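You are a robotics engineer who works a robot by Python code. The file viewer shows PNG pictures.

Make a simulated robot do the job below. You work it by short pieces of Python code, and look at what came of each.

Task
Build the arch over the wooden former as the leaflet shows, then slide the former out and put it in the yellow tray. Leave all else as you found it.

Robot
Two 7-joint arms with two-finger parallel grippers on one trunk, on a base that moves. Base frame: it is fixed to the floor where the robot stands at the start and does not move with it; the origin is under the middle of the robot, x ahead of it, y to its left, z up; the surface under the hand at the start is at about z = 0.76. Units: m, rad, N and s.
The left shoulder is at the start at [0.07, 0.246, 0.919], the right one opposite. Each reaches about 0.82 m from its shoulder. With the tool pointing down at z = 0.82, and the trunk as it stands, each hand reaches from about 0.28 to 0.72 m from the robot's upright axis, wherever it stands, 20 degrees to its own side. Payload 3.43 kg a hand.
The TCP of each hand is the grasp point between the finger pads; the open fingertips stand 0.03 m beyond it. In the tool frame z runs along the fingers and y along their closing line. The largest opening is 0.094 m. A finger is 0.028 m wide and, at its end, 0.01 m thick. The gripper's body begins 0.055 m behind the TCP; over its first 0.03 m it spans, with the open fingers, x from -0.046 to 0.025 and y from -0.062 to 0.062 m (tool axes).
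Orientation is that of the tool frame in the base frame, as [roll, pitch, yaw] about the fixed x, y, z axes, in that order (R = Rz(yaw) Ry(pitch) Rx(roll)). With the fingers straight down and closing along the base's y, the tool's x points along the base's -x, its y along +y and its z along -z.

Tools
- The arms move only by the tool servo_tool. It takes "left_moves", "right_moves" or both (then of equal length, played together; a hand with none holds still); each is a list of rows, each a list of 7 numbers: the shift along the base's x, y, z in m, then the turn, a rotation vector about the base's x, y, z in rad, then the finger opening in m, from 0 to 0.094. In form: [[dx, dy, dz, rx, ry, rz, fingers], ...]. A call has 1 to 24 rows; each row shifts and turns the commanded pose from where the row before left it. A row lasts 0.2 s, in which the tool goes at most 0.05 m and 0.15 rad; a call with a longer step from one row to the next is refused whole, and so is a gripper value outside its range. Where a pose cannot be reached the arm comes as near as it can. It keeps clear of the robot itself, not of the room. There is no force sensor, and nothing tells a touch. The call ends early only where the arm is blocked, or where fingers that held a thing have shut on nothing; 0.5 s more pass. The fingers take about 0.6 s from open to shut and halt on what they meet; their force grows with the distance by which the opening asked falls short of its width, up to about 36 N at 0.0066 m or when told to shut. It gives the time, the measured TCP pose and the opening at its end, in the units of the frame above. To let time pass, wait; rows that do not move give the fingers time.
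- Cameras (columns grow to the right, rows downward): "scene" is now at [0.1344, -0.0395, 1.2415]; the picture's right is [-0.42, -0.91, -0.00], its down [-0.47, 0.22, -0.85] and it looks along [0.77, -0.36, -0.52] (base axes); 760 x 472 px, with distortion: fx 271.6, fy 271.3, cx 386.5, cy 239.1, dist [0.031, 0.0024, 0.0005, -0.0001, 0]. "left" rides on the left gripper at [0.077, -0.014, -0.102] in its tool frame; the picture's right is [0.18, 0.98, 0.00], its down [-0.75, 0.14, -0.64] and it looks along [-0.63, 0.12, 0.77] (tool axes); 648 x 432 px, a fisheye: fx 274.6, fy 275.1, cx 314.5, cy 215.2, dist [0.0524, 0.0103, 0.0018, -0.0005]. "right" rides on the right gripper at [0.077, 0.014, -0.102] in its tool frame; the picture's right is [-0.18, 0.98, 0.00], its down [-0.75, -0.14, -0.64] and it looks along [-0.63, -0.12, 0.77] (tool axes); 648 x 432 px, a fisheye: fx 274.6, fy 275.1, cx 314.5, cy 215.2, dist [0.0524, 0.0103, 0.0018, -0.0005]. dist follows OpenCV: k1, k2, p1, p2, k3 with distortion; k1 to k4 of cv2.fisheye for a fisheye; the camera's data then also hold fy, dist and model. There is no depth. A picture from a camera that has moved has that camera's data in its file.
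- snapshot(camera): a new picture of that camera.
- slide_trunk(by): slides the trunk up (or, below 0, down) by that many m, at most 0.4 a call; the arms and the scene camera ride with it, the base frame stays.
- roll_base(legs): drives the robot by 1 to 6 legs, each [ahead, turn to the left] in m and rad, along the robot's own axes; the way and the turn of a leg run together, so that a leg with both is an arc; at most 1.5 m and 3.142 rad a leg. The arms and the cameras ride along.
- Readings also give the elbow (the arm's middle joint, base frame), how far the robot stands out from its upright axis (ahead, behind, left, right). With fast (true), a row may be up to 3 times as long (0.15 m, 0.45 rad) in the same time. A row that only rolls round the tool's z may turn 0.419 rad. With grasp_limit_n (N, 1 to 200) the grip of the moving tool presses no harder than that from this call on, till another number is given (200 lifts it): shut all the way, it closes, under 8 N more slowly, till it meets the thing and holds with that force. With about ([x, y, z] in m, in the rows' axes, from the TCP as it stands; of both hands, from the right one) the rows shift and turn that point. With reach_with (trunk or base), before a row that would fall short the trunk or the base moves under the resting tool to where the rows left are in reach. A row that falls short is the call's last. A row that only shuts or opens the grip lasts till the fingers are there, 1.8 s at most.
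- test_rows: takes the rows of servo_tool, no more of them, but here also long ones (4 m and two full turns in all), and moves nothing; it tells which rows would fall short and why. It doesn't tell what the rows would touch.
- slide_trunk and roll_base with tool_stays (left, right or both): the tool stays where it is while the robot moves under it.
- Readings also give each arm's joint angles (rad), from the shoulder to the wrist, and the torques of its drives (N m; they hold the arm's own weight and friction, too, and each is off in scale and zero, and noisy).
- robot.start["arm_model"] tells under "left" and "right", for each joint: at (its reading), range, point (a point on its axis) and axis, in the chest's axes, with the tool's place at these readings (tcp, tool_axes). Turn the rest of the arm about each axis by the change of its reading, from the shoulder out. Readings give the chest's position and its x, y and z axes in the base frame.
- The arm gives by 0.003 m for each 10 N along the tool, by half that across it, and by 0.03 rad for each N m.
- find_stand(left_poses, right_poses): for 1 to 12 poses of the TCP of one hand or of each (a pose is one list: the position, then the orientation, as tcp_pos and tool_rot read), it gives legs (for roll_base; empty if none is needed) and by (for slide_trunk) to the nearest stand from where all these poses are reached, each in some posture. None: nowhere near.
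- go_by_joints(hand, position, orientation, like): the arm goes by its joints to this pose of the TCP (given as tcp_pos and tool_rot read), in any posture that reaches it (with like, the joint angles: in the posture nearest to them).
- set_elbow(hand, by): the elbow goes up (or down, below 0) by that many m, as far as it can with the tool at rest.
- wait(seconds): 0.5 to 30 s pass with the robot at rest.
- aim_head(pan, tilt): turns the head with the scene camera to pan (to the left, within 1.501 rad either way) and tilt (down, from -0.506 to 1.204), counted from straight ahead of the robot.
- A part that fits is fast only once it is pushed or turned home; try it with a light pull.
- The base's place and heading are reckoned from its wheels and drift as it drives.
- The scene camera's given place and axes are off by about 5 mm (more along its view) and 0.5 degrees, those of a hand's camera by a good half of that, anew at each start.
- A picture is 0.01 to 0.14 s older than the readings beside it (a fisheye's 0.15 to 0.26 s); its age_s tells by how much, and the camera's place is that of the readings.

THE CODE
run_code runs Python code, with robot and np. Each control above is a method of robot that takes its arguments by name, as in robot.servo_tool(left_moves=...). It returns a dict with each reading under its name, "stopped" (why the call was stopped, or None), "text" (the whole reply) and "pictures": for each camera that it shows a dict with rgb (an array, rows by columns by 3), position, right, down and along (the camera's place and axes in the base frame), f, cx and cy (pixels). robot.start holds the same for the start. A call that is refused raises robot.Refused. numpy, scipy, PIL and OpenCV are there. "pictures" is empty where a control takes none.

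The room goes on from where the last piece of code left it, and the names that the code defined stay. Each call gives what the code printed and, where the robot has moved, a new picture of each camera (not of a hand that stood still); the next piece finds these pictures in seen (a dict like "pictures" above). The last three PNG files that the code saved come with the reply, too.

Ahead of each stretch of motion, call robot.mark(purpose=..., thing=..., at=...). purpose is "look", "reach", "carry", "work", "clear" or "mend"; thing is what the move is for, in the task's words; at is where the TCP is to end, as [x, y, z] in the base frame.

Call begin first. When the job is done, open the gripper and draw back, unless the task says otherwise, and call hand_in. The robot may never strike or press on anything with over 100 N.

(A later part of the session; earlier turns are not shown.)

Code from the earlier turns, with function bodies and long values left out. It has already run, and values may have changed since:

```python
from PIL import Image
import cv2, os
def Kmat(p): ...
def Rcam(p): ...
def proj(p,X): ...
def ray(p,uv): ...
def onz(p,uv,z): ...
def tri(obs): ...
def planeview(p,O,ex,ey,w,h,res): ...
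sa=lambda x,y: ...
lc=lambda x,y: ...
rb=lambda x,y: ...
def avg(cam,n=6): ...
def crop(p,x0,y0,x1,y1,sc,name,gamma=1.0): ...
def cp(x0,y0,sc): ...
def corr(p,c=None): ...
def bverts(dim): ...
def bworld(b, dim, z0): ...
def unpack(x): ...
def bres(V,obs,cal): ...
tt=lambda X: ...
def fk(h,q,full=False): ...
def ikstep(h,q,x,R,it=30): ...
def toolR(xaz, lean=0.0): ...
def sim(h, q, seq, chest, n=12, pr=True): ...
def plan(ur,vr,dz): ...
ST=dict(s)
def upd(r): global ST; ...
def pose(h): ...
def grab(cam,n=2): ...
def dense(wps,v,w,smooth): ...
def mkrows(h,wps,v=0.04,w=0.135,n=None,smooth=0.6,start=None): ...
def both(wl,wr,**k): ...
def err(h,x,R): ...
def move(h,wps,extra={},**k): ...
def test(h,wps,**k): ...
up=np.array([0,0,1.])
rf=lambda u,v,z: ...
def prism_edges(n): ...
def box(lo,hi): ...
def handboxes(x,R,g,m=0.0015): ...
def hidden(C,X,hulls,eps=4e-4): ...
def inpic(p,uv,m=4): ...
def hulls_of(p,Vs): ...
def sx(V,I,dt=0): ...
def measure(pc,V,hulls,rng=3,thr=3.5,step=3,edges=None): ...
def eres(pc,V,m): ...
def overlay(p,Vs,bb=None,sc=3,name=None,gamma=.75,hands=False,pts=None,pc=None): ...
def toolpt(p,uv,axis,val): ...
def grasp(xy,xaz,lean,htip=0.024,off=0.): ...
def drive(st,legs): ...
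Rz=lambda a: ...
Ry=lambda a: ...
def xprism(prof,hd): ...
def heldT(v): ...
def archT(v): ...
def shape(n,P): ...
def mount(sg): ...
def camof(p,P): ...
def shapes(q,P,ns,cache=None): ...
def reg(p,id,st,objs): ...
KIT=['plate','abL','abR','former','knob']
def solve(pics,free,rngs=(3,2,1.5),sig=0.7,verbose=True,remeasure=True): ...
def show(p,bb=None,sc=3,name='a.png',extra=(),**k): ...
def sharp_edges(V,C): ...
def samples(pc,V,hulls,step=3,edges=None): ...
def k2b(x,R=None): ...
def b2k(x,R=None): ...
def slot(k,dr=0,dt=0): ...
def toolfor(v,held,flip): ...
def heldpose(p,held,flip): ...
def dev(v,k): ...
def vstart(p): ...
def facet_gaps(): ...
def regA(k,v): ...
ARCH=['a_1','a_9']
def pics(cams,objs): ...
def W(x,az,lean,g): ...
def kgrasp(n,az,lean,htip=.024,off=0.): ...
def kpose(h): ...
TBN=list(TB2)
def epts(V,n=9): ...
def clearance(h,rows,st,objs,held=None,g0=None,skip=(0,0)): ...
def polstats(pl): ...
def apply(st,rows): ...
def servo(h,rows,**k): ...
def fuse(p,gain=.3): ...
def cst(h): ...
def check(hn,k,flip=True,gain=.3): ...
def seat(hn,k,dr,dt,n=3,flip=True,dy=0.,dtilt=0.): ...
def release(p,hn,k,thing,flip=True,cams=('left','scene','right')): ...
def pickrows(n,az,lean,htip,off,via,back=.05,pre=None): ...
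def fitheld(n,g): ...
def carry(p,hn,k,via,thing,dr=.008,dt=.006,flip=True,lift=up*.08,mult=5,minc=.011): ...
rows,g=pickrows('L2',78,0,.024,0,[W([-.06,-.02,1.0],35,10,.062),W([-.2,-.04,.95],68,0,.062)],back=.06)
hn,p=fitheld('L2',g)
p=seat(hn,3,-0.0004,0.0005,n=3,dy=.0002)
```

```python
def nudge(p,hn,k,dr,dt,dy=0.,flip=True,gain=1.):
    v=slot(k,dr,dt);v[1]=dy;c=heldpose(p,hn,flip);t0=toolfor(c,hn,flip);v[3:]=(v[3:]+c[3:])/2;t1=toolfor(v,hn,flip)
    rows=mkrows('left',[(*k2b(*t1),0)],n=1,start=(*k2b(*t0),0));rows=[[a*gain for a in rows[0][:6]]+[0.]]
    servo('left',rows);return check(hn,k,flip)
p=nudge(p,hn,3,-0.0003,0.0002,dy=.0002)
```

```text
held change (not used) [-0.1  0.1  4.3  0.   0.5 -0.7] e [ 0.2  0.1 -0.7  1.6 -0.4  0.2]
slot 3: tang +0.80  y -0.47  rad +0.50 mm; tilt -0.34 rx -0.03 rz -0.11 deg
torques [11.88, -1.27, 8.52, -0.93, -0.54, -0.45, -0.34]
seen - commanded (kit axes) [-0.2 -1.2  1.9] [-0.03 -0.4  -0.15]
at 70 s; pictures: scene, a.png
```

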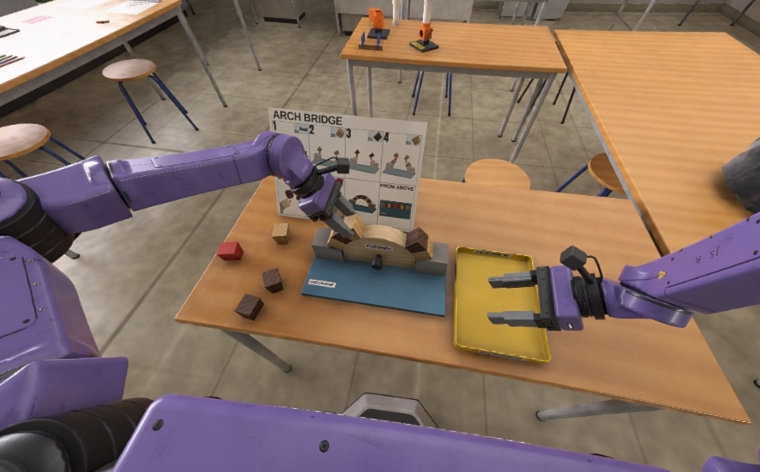

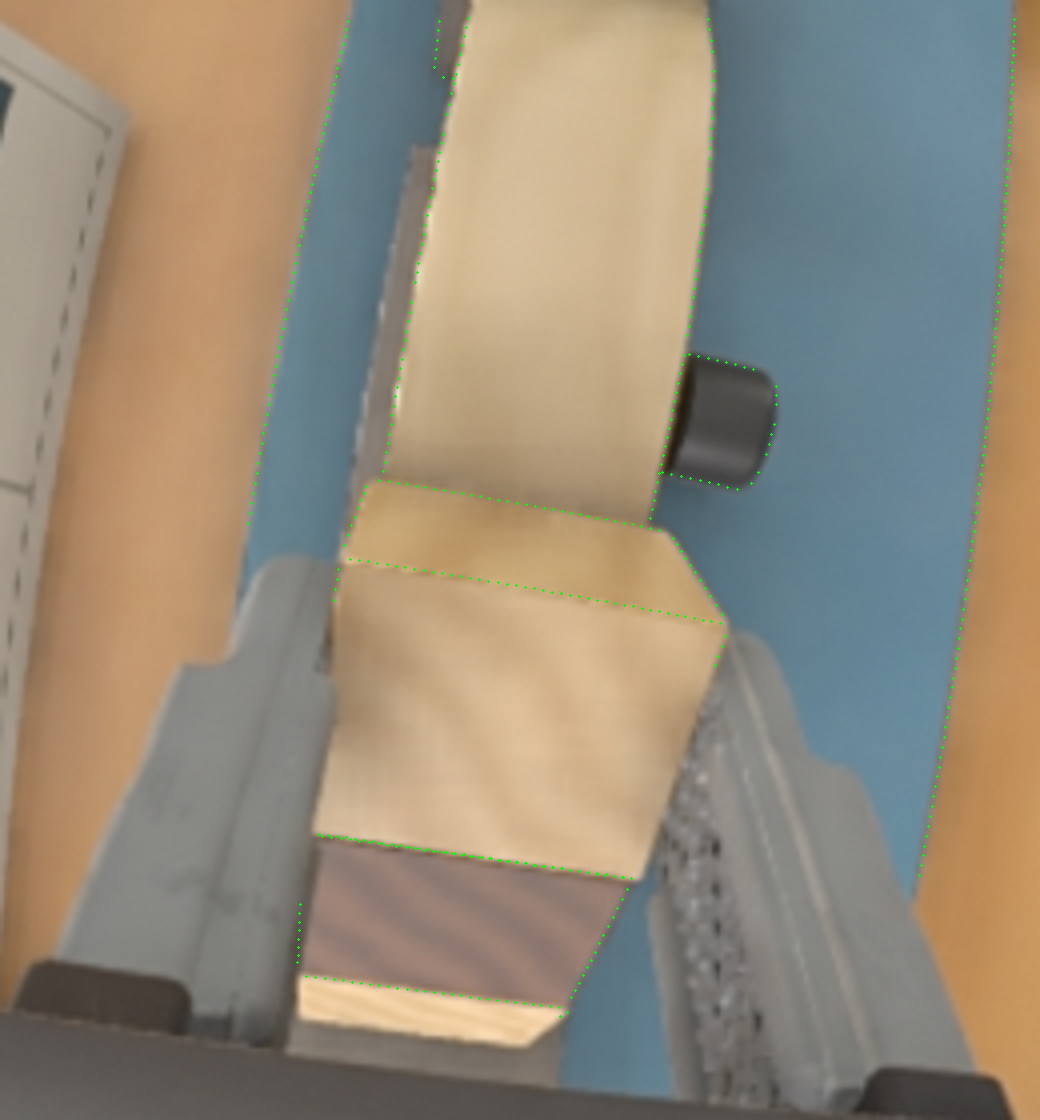

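```python
pb=p
p=release(p,hn,3,'light arch block')
def pair(ps,bb,sc,name,gamma=.75):
    Image.fromarray(np.hstack([np.array(Image.fromarray((255*(q['rgb']/255.)**gamma).astype(np.uint8)).crop(bb).resize(((bb[2]-bb[0])*sc,(bb[3]-bb[1])*sc),Image.BICUBIC)) for q in ps])).save(name)
pair([pb,p],(255,105,380,270),6,'c.png')
rows,g=pickrows('L3',14,-8,.025,0,[W([-.23,.02,.95],8,-18,.062)],back=.05)
```

```text
torques [14.06, -1.01, 11.52, -0.47, 0.36, -0.28, -0.26] 0.0624
slot 3: tang +0.74  y -0.47  rad +0.17 mm; tilt -0.95 rx -0.07 rz -0.06 deg
seen - commanded (kit axes) [-0.2  1.  -2.2] [-0.25  0.21 -0.06]
corners in tool [-0.0172  0.0113  0.0217  0.0168]
clear: 7(a_3/f) 15(a_2/f) 37(a_1/f) 51(a_3/f) 64(a_2/f) 57(abL/f) 54(b_L3/f) 25(b_L3/f) 9(b_L3/f) 9(b_L3/f)
12 every row is in reach
at 71 s; pictures: scene, left, a.png, b.png, c.png
```

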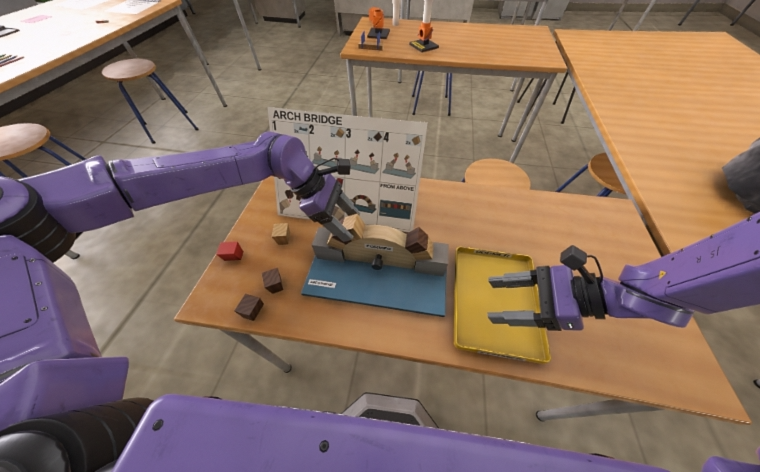

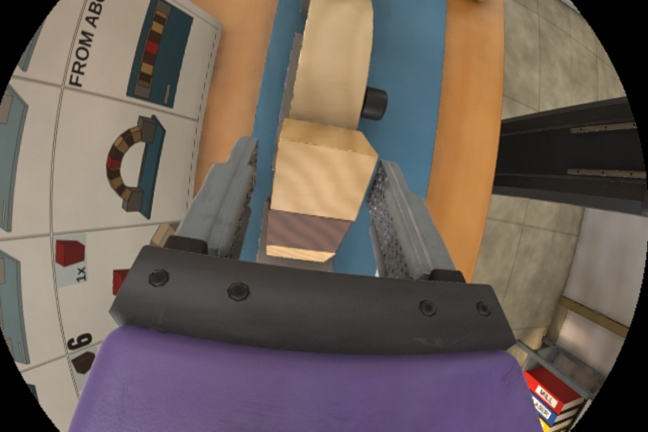

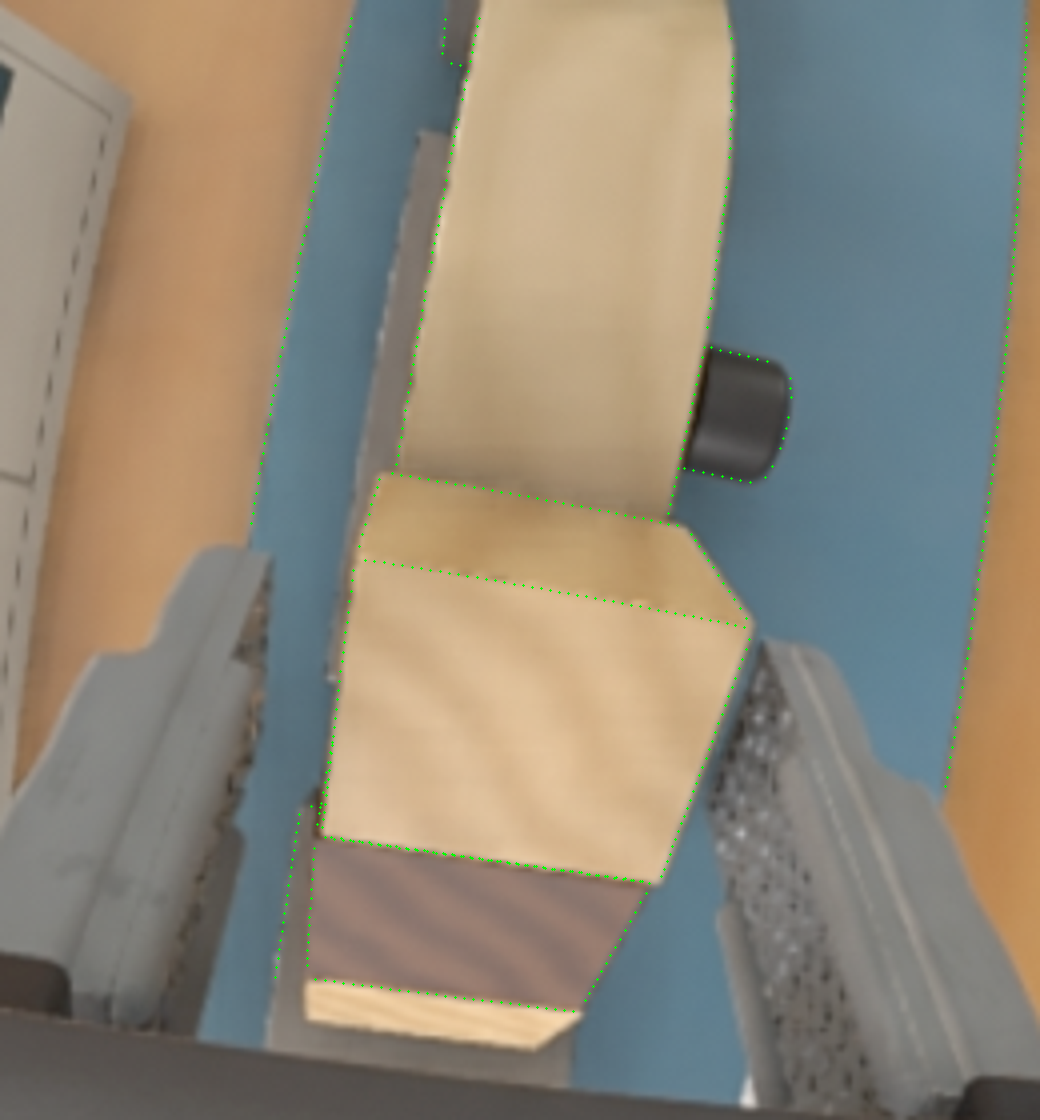

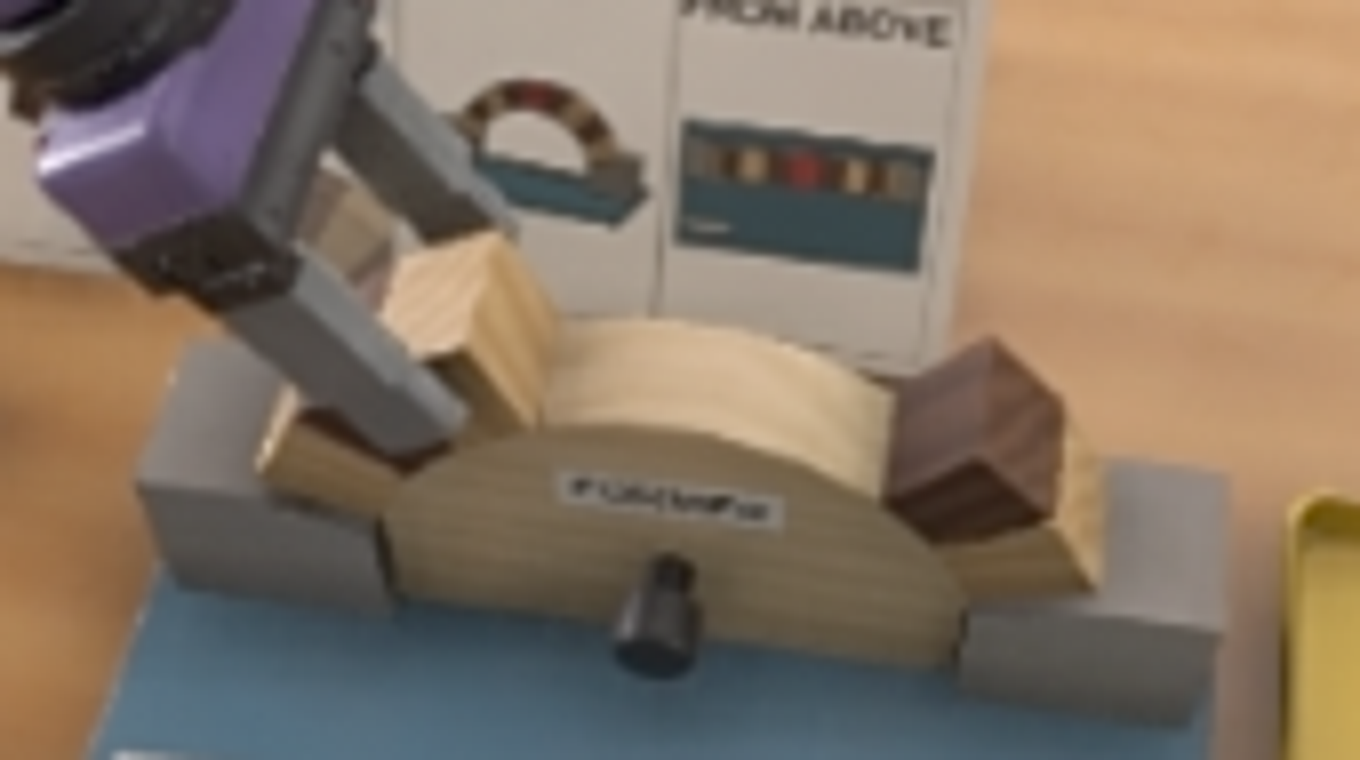

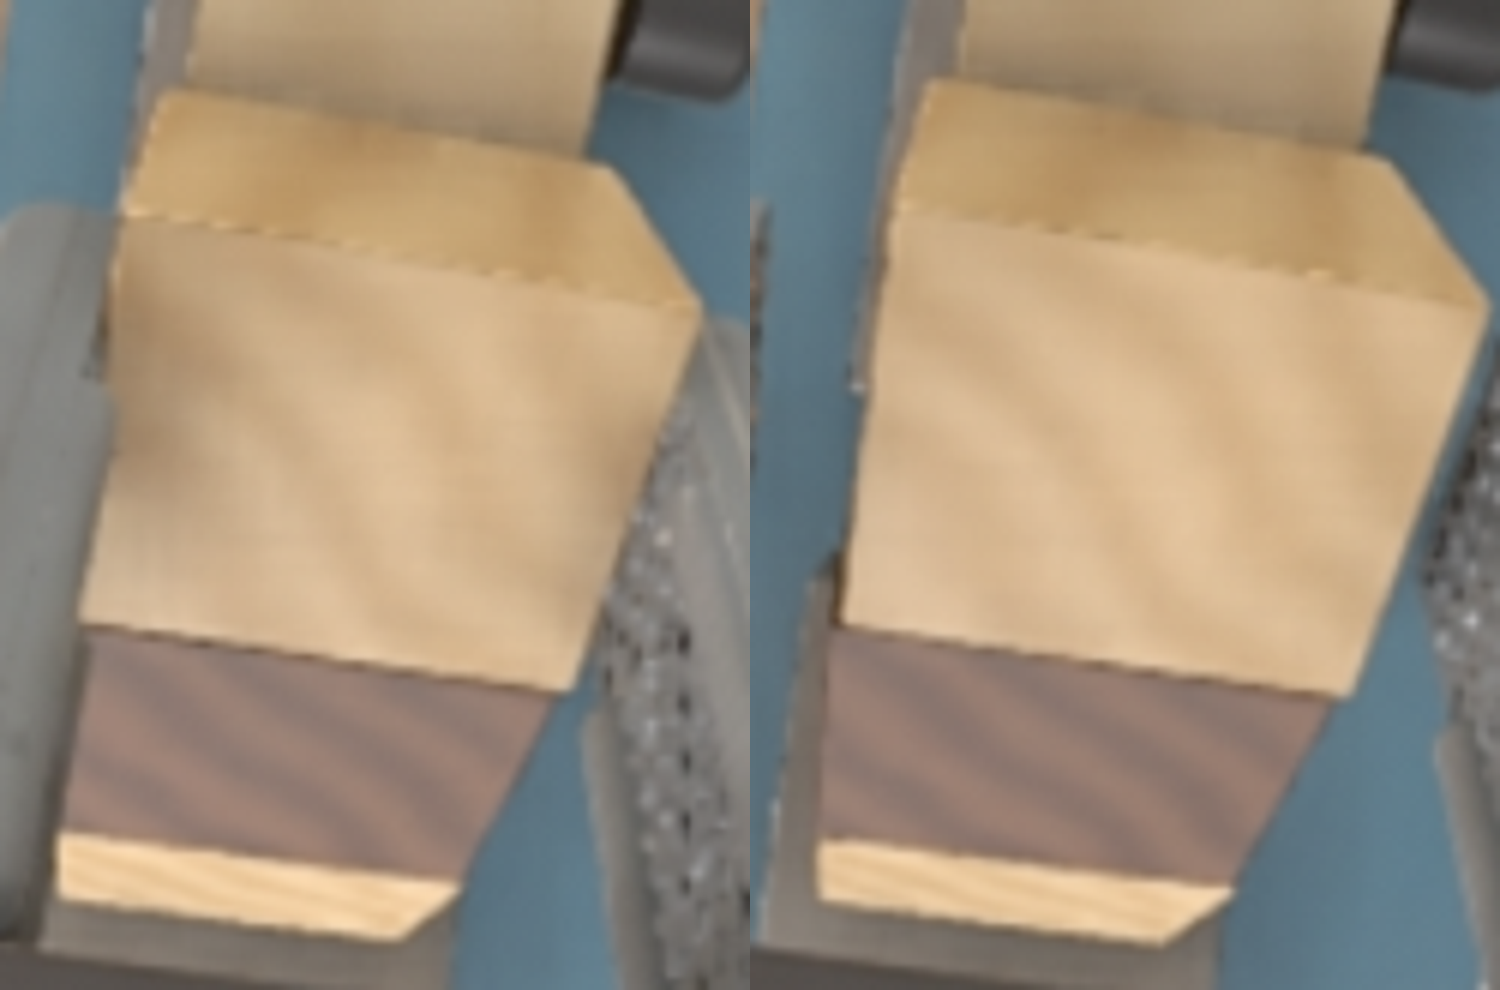

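```python
fuse(p,.5)
rows,g=pickrows('L3',14,-8,.0255,0,[W([-.23,.02,.95],8,-18,.062)],back=.05)
robot.mark(purpose='reach',thing='light arch block',at=list(map(float,k2b(g[0]))))
servo('left',rows);hn,p=fitheld('L3',g);os.replace('a.png','b.png')
if .042<ST['left_finger_gap']<.0456:
    S_,R_=pics(('scene','right'),KIT+TBN+ARCH);crop(S_,295,185,465,280,8,'c.png',.8)
    p=carry(p,hn,7,[W([-.17,.012,1.005],8,2,0),W([-.02,0,1.02],3,14,0)],'light arch block',lift=up*.08)
```

```text
seen - commanded (kit axes) [-0.2  0.7 -1.5] [-0.17  0.15 -0.04]
corners in tool [-0.0172  0.0118  0.0216  0.0173]
clear: 7(a_3/f) 15(a_2/f) 37(a_1/f) 51(a_3/f) 63(a_2/f) 57(abL/f) 54(b_L3/f) 26(b_L3/f) 9(b_L3/f) 9(b_L3/f)
12 every row is in reach
gap 0.0441 q [1.78, 0.981, 0.934, 1.435, 1.553, 1.25, -1.401]
held: picture-table [-0.2 -0.   0.  -0.  -0.4 -0.1] fused-table [-0.1 -0.1  1.1 -0.  -0.4 -0.1] e [-0.6  1.4 -0.9 -1.2  4.1  3.1]
seen - commanded (kit axes) [-0.4  1.5 -0.9] [-0.02  0.08  0.09]
clear: 40(leaflet/f) 46(leaflet/held) 67(abL/f) 57(abL/held) 50(abL/held) 67(a_3/held) 57(a_2/held) 42(a_3/held) 30(a_3/held) 26(a_3/held) 29(a_3/held) 41(former/held) 36(former/held) 19(a_8/held) 7(a_8/held)
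15
every row is in reach
gap 0.0442 q [1.976, -0.115, 1.009, 1.234, 1.382, 1.899, -1.077]
held change (not used) [0.1 0.4 1.2 0.1 0.1 0.9] e [ 0.5  0.1  1.8 -0.4  4.7 -0.7]
slot 7: tang -7.42  y +0.62  rad +9.46 mm; tilt +0.17 rx +0.30 rz -0.08 deg
torques [15.31, 5.95, 8.22, -3.05, -0.41, 0.17, -0.29]
seen - commanded (kit axes) [-0.3  0.3  1.9] [ 0.3   0.17 -0.08]
at 78 s; pictures: scene, left, b.png, c.png, a.png
```

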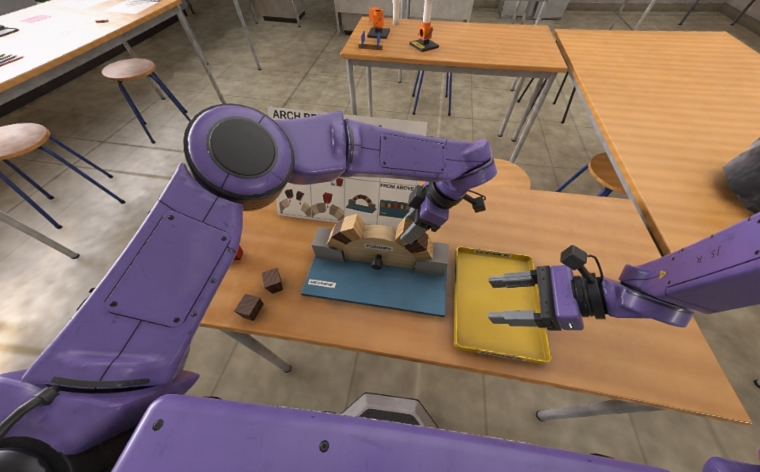

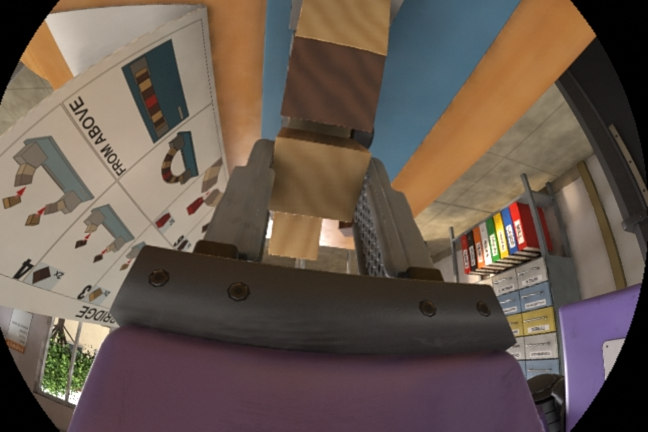

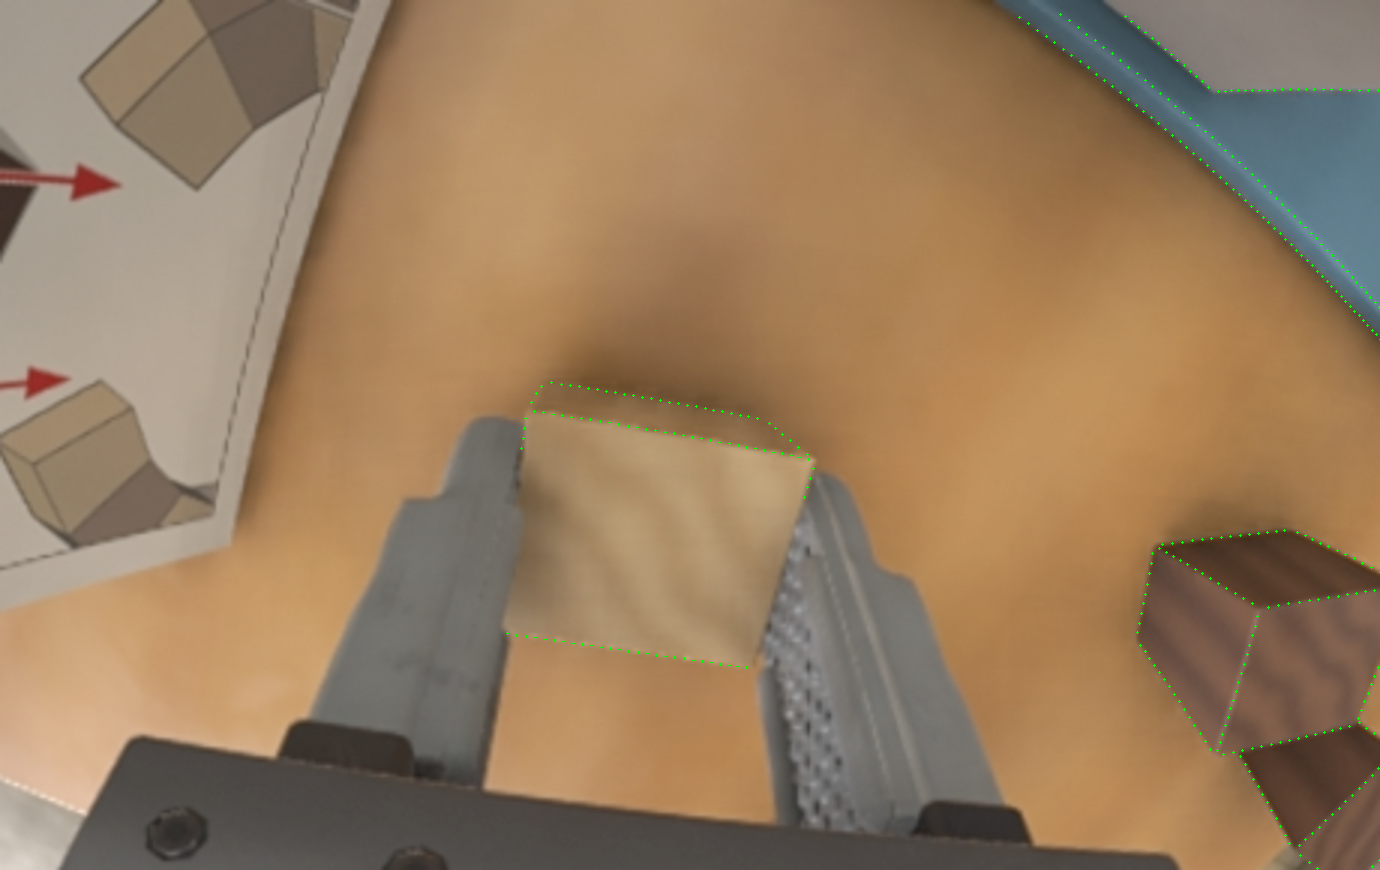

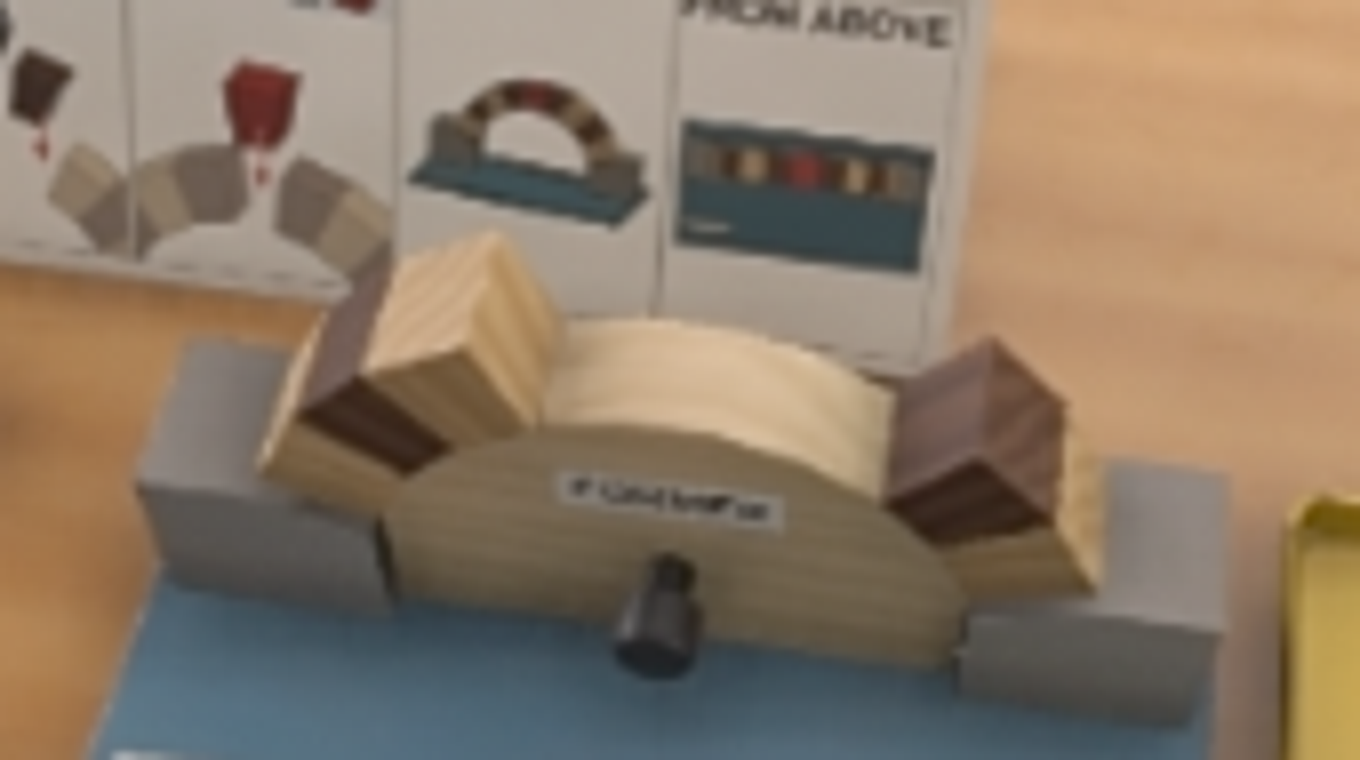

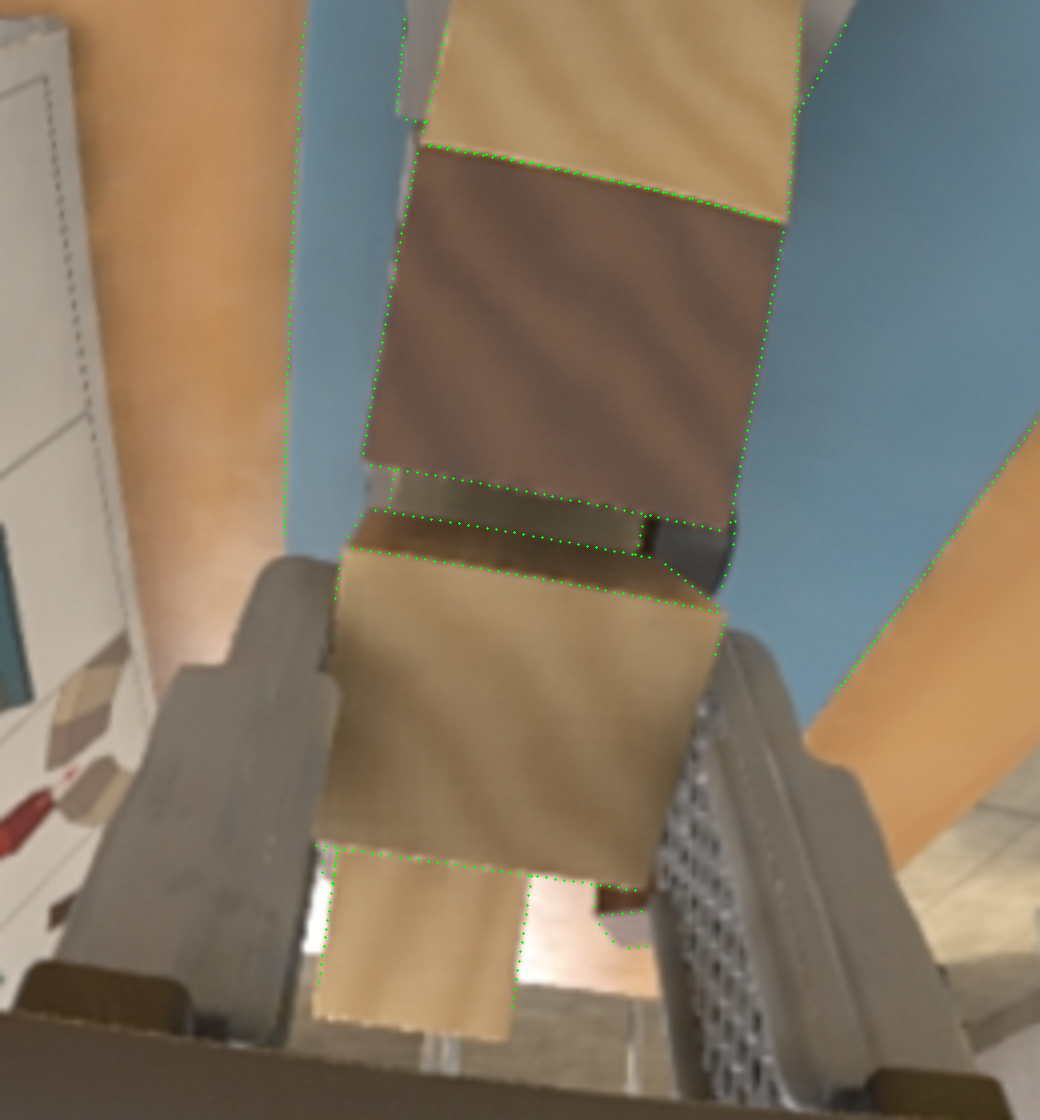

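```python
fuse(p,.4)
p=seat(hn,7,0.0002,-0.0001,n=3)
```

```text
seen - commanded (kit axes) [-0.2  0.2  1.3] [ 0.21  0.12 -0.06]
held change (not used) [ 0.1  0.3  0.8  0.   0.3 -0.1] e [ 0.8 -1.7  0.4 -1.2  4.7 -1.3]
slot 7: tang +0.13  y -0.18  rad +0.72 mm; tilt +0.09 rx +0.01 rz -0.08 deg
torques [13.4, 2.78, 7.71, -2.49, 0.32, -0.14, -0.26]
seen - commanded (kit axes) [ 0.5 -0.2  0.3] [ 0.01  0.09 -0.08]
at 79 s; pictures: scene, left, a.png
```

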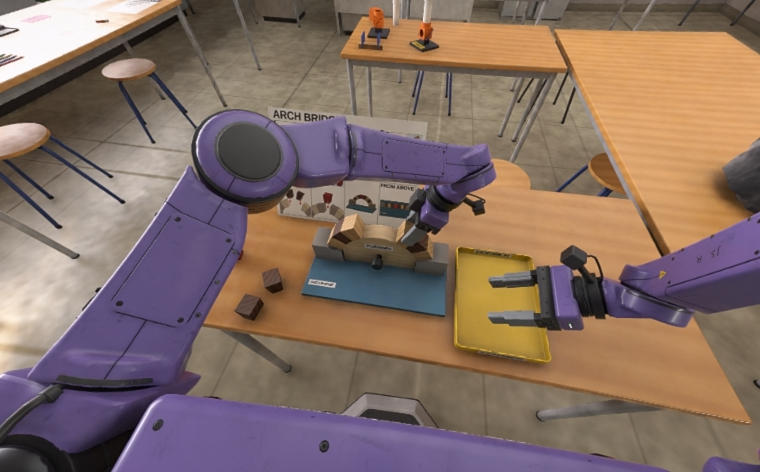

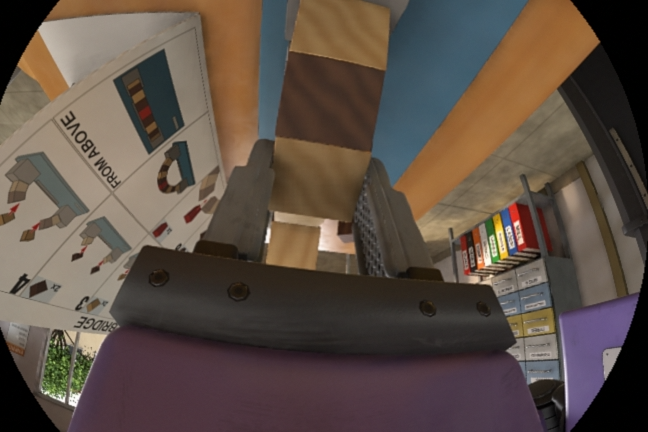

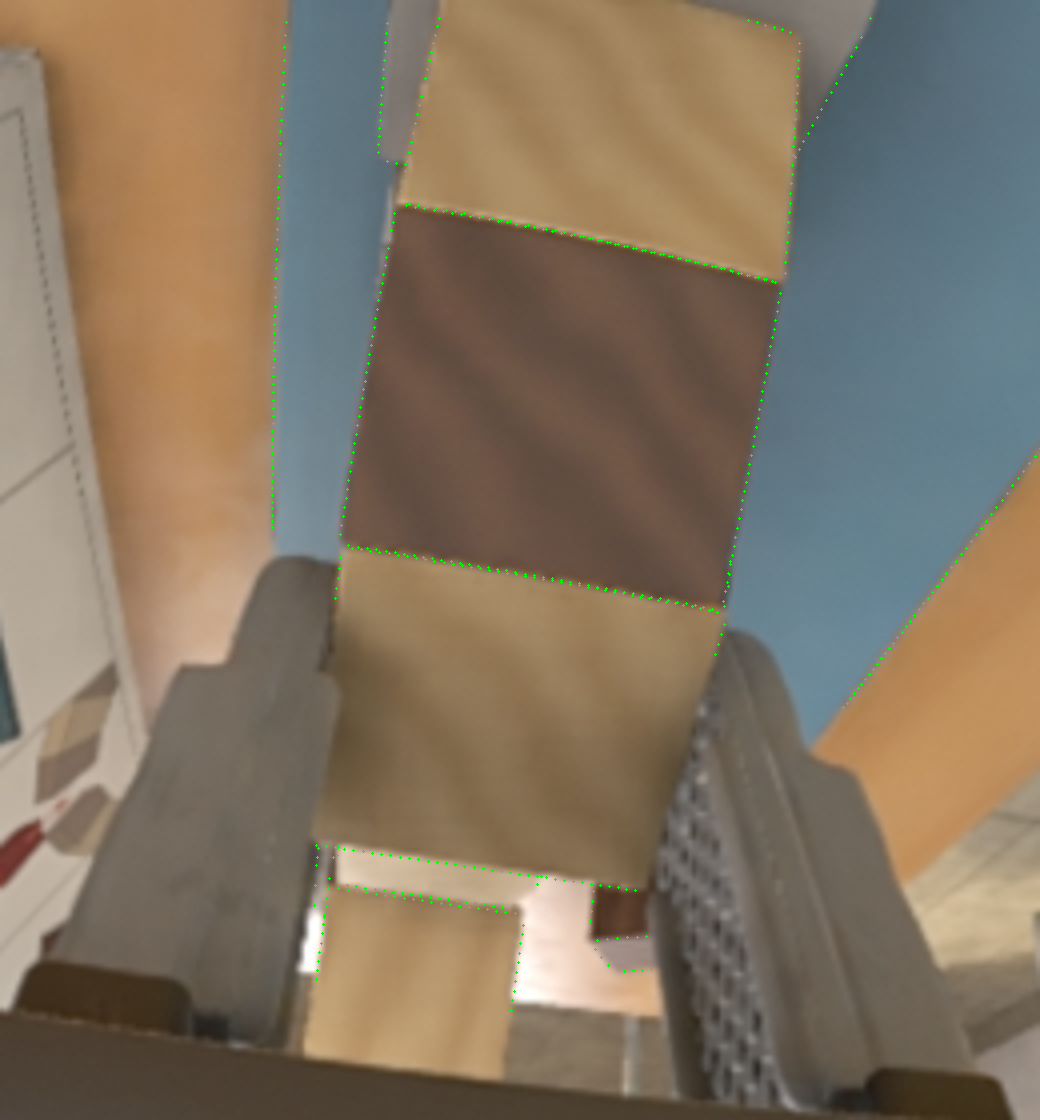

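```python
p=release(p,hn,7,'light arch block')
rows,g=pickrows('D1',-6,0,.024,0,[W([-.06,-.07,1.0],-2,10,.062),W([-.23,-.17,.93],-6,0,.062)],back=.06)
```

```text
torques [15.73, 5.97, 7.88, -2.85, -0.31, 0.22, -0.3] 0.0621
slot 7: tang +0.54  y -0.97  rad -0.07 mm; tilt -0.58 rx -0.55 rz +0.50 deg
seen - commanded (kit axes) [ 0.8 -0.1 -2.5] [ 0.02  0.16 -0.01]
corners in tool [-0.0196  0.0129  0.0196  0.0129]
clear: 8(a_8/f) 16(a_7/f) 25(a_7/f) 22(a_7/f) 46(a_7/f) 30(a_3/f) 28(a_3/f) 27(a_3/f) 43(a_2/f) 60(a_3/f) 75(abL/f) 88(abL/f) 62(b_D2/f) 30(b_D1/f) 3(b_D2/f) 3(b_D2/f)
18 every row is in reach
at 79 s; pictures: scene, left, a.png, b.png
```

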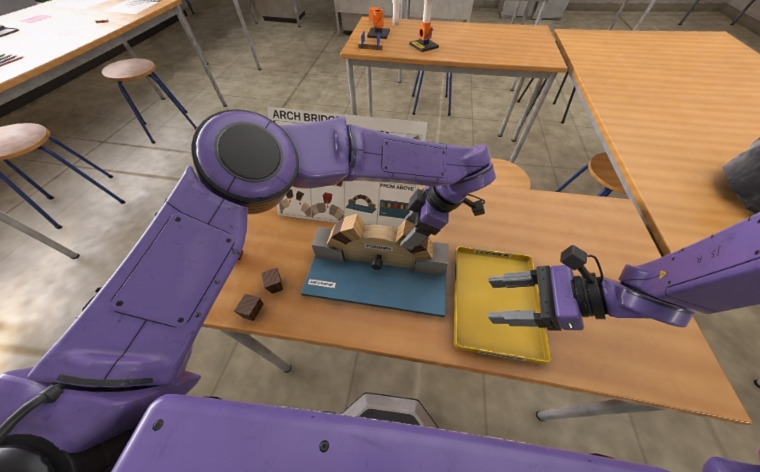

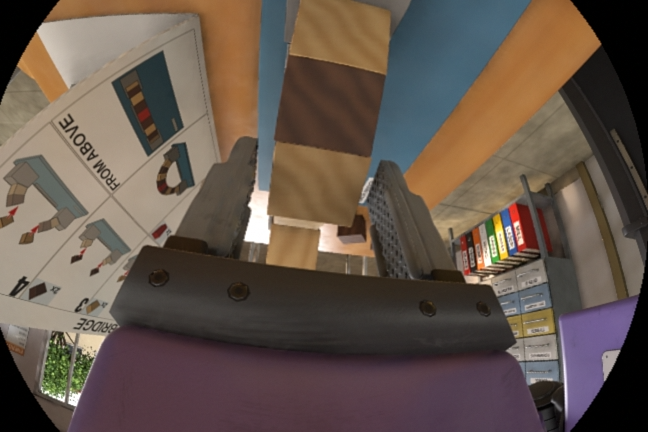

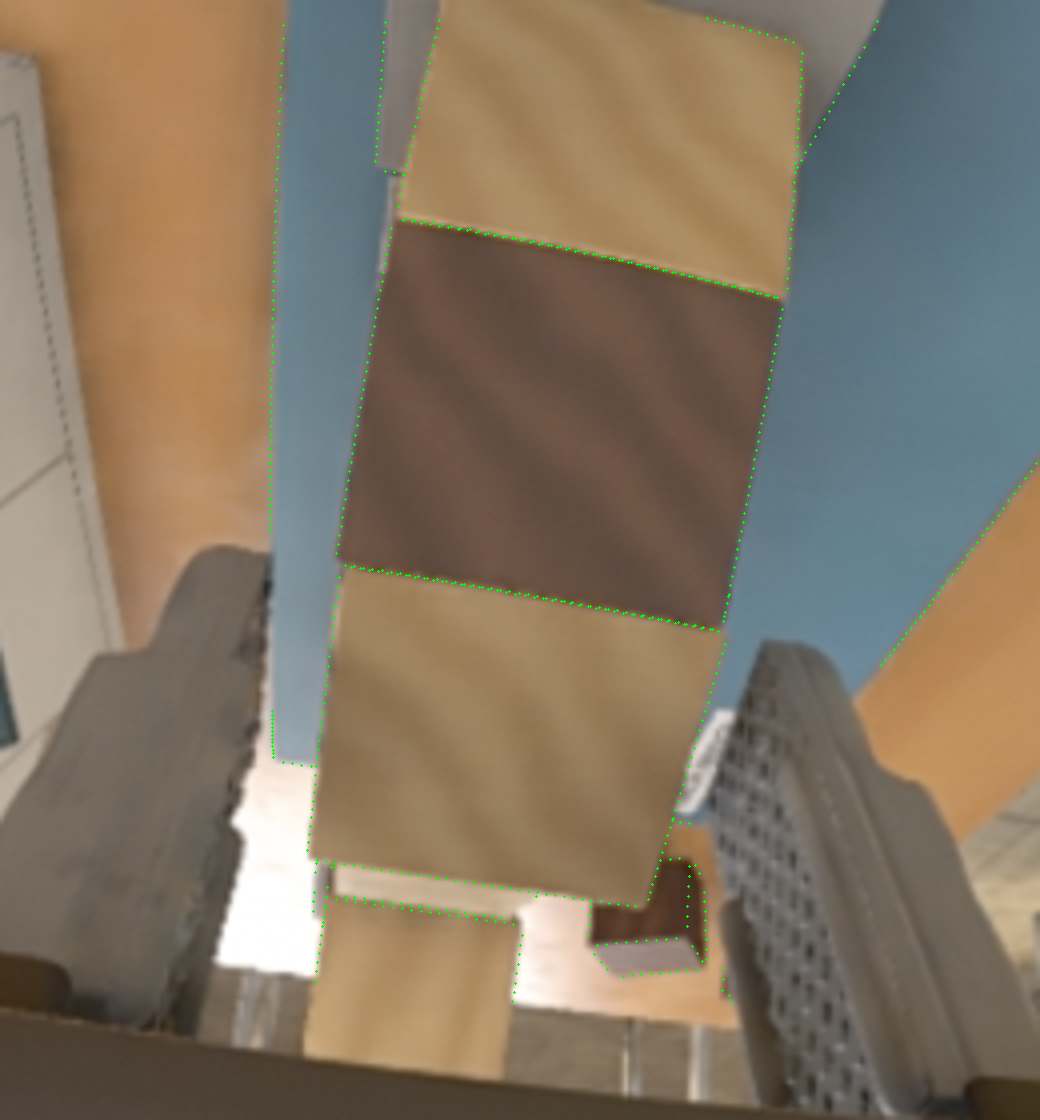

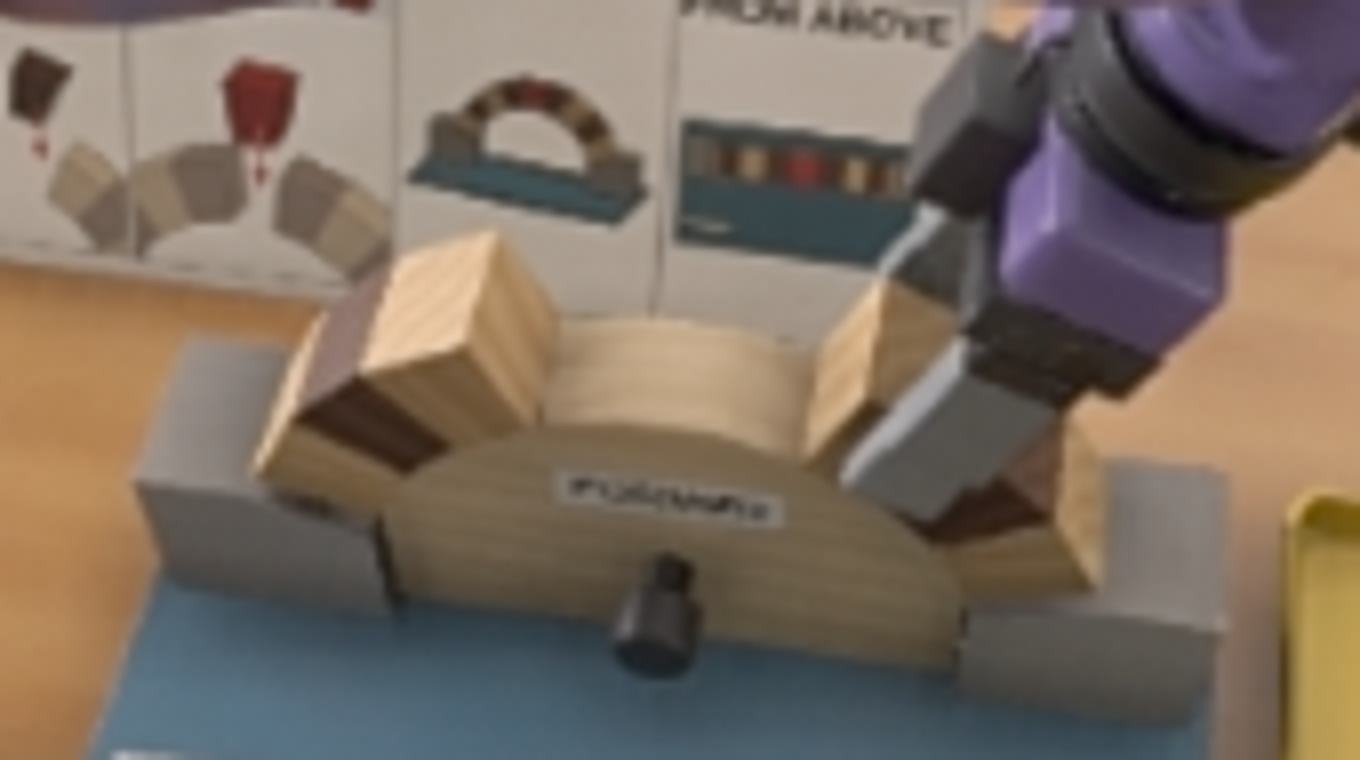

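```python
rows,g=pickrows('D2',32,0,.024,0,[W([-.06,-.04,1.005],12,10,.062),W([-.21,-.1,.94],28,0,.062)],back=.06)
c=clearance('left',rows[:-2],cst('left'),KIT+TBN+ARCH)
if c.min()>.005 and robot.test_rows(left_moves=rows)['text'].startswith('every'):
    robot.mark(purpose='reach',thing='dark arch block',at=list(map(float,k2b(g[0]))))
    servo('left',rows);hn,p=fitheld('D2',g);os.replace('a.png','b.png')
    if .042<ST['left_finger_gap']<.0456:
        S_,R_=pics(('scene','right'),KIT+TBN+ARCH);crop(S_,295,185,465,280,8,'c.png',.8)
        p=carry(p,hn,4,[W([-.16,-.06,.985],15,-8,0)],'dark arch block',lift=up*.08,dr=.011,dt=.005,mult=5)
```

```text
corners in tool [-0.0196  0.0129  0.0196  0.0129]
clear: 8(a_7/f) 16(a_7/f) 26(a_7/f) 24(a_7/f) 37(a_3/f) 32(a_3/f) 33(a_3/f) 36(a_3/f) 45(a_2/f) 61(a_1/f) 58(abL/f) 60(abL/f) 30(b_D2/f) 9(b_D2/f) 9(b_D2/f)
17 every row is in reach
clear: 8(a_7/f) 16(a_7/f) 26(a_7/f) 24(a_7/f) 37(a_3/f) 32(a_3/f) 33(a_3/f) 36(a_3/f) 45(a_2/f) 61(a_1/f) 58(abL/f) 60(abL/f) 30(b_D2/f) 9(b_D2/f) 9(b_D2/f)
gap 0.0443 q [2.042, 1.306, 0.7, 2.108, 1.079, 1.356, -0.656]
held: picture-table [0.6 0.1 4.6 0.1 0.3 1.2] fused-table [0.5 0.1 0.8 0.1 0.  1.5] e [ 0.4  0.7  0.1  0.1  1.2 -0.1]
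seen - commanded (kit axes) [ 1.2 -0.4 -1.9] [ 0.23 -0.31 -0.08]
clear: 18(b_D1/f) 21(b_D1/held) 35(b_D1/held) 41(abL/held) 50(abL/held) 47(a_1/held) 36(a_3/held) 23(a_3/held) 14(a_3/held) 10(a_3/held) 14(a_3/held) 6(a_3/held)
12
every row is in reach
NOT MOVED
at 84 s; pictures: scene, left, b.png, c.png
```

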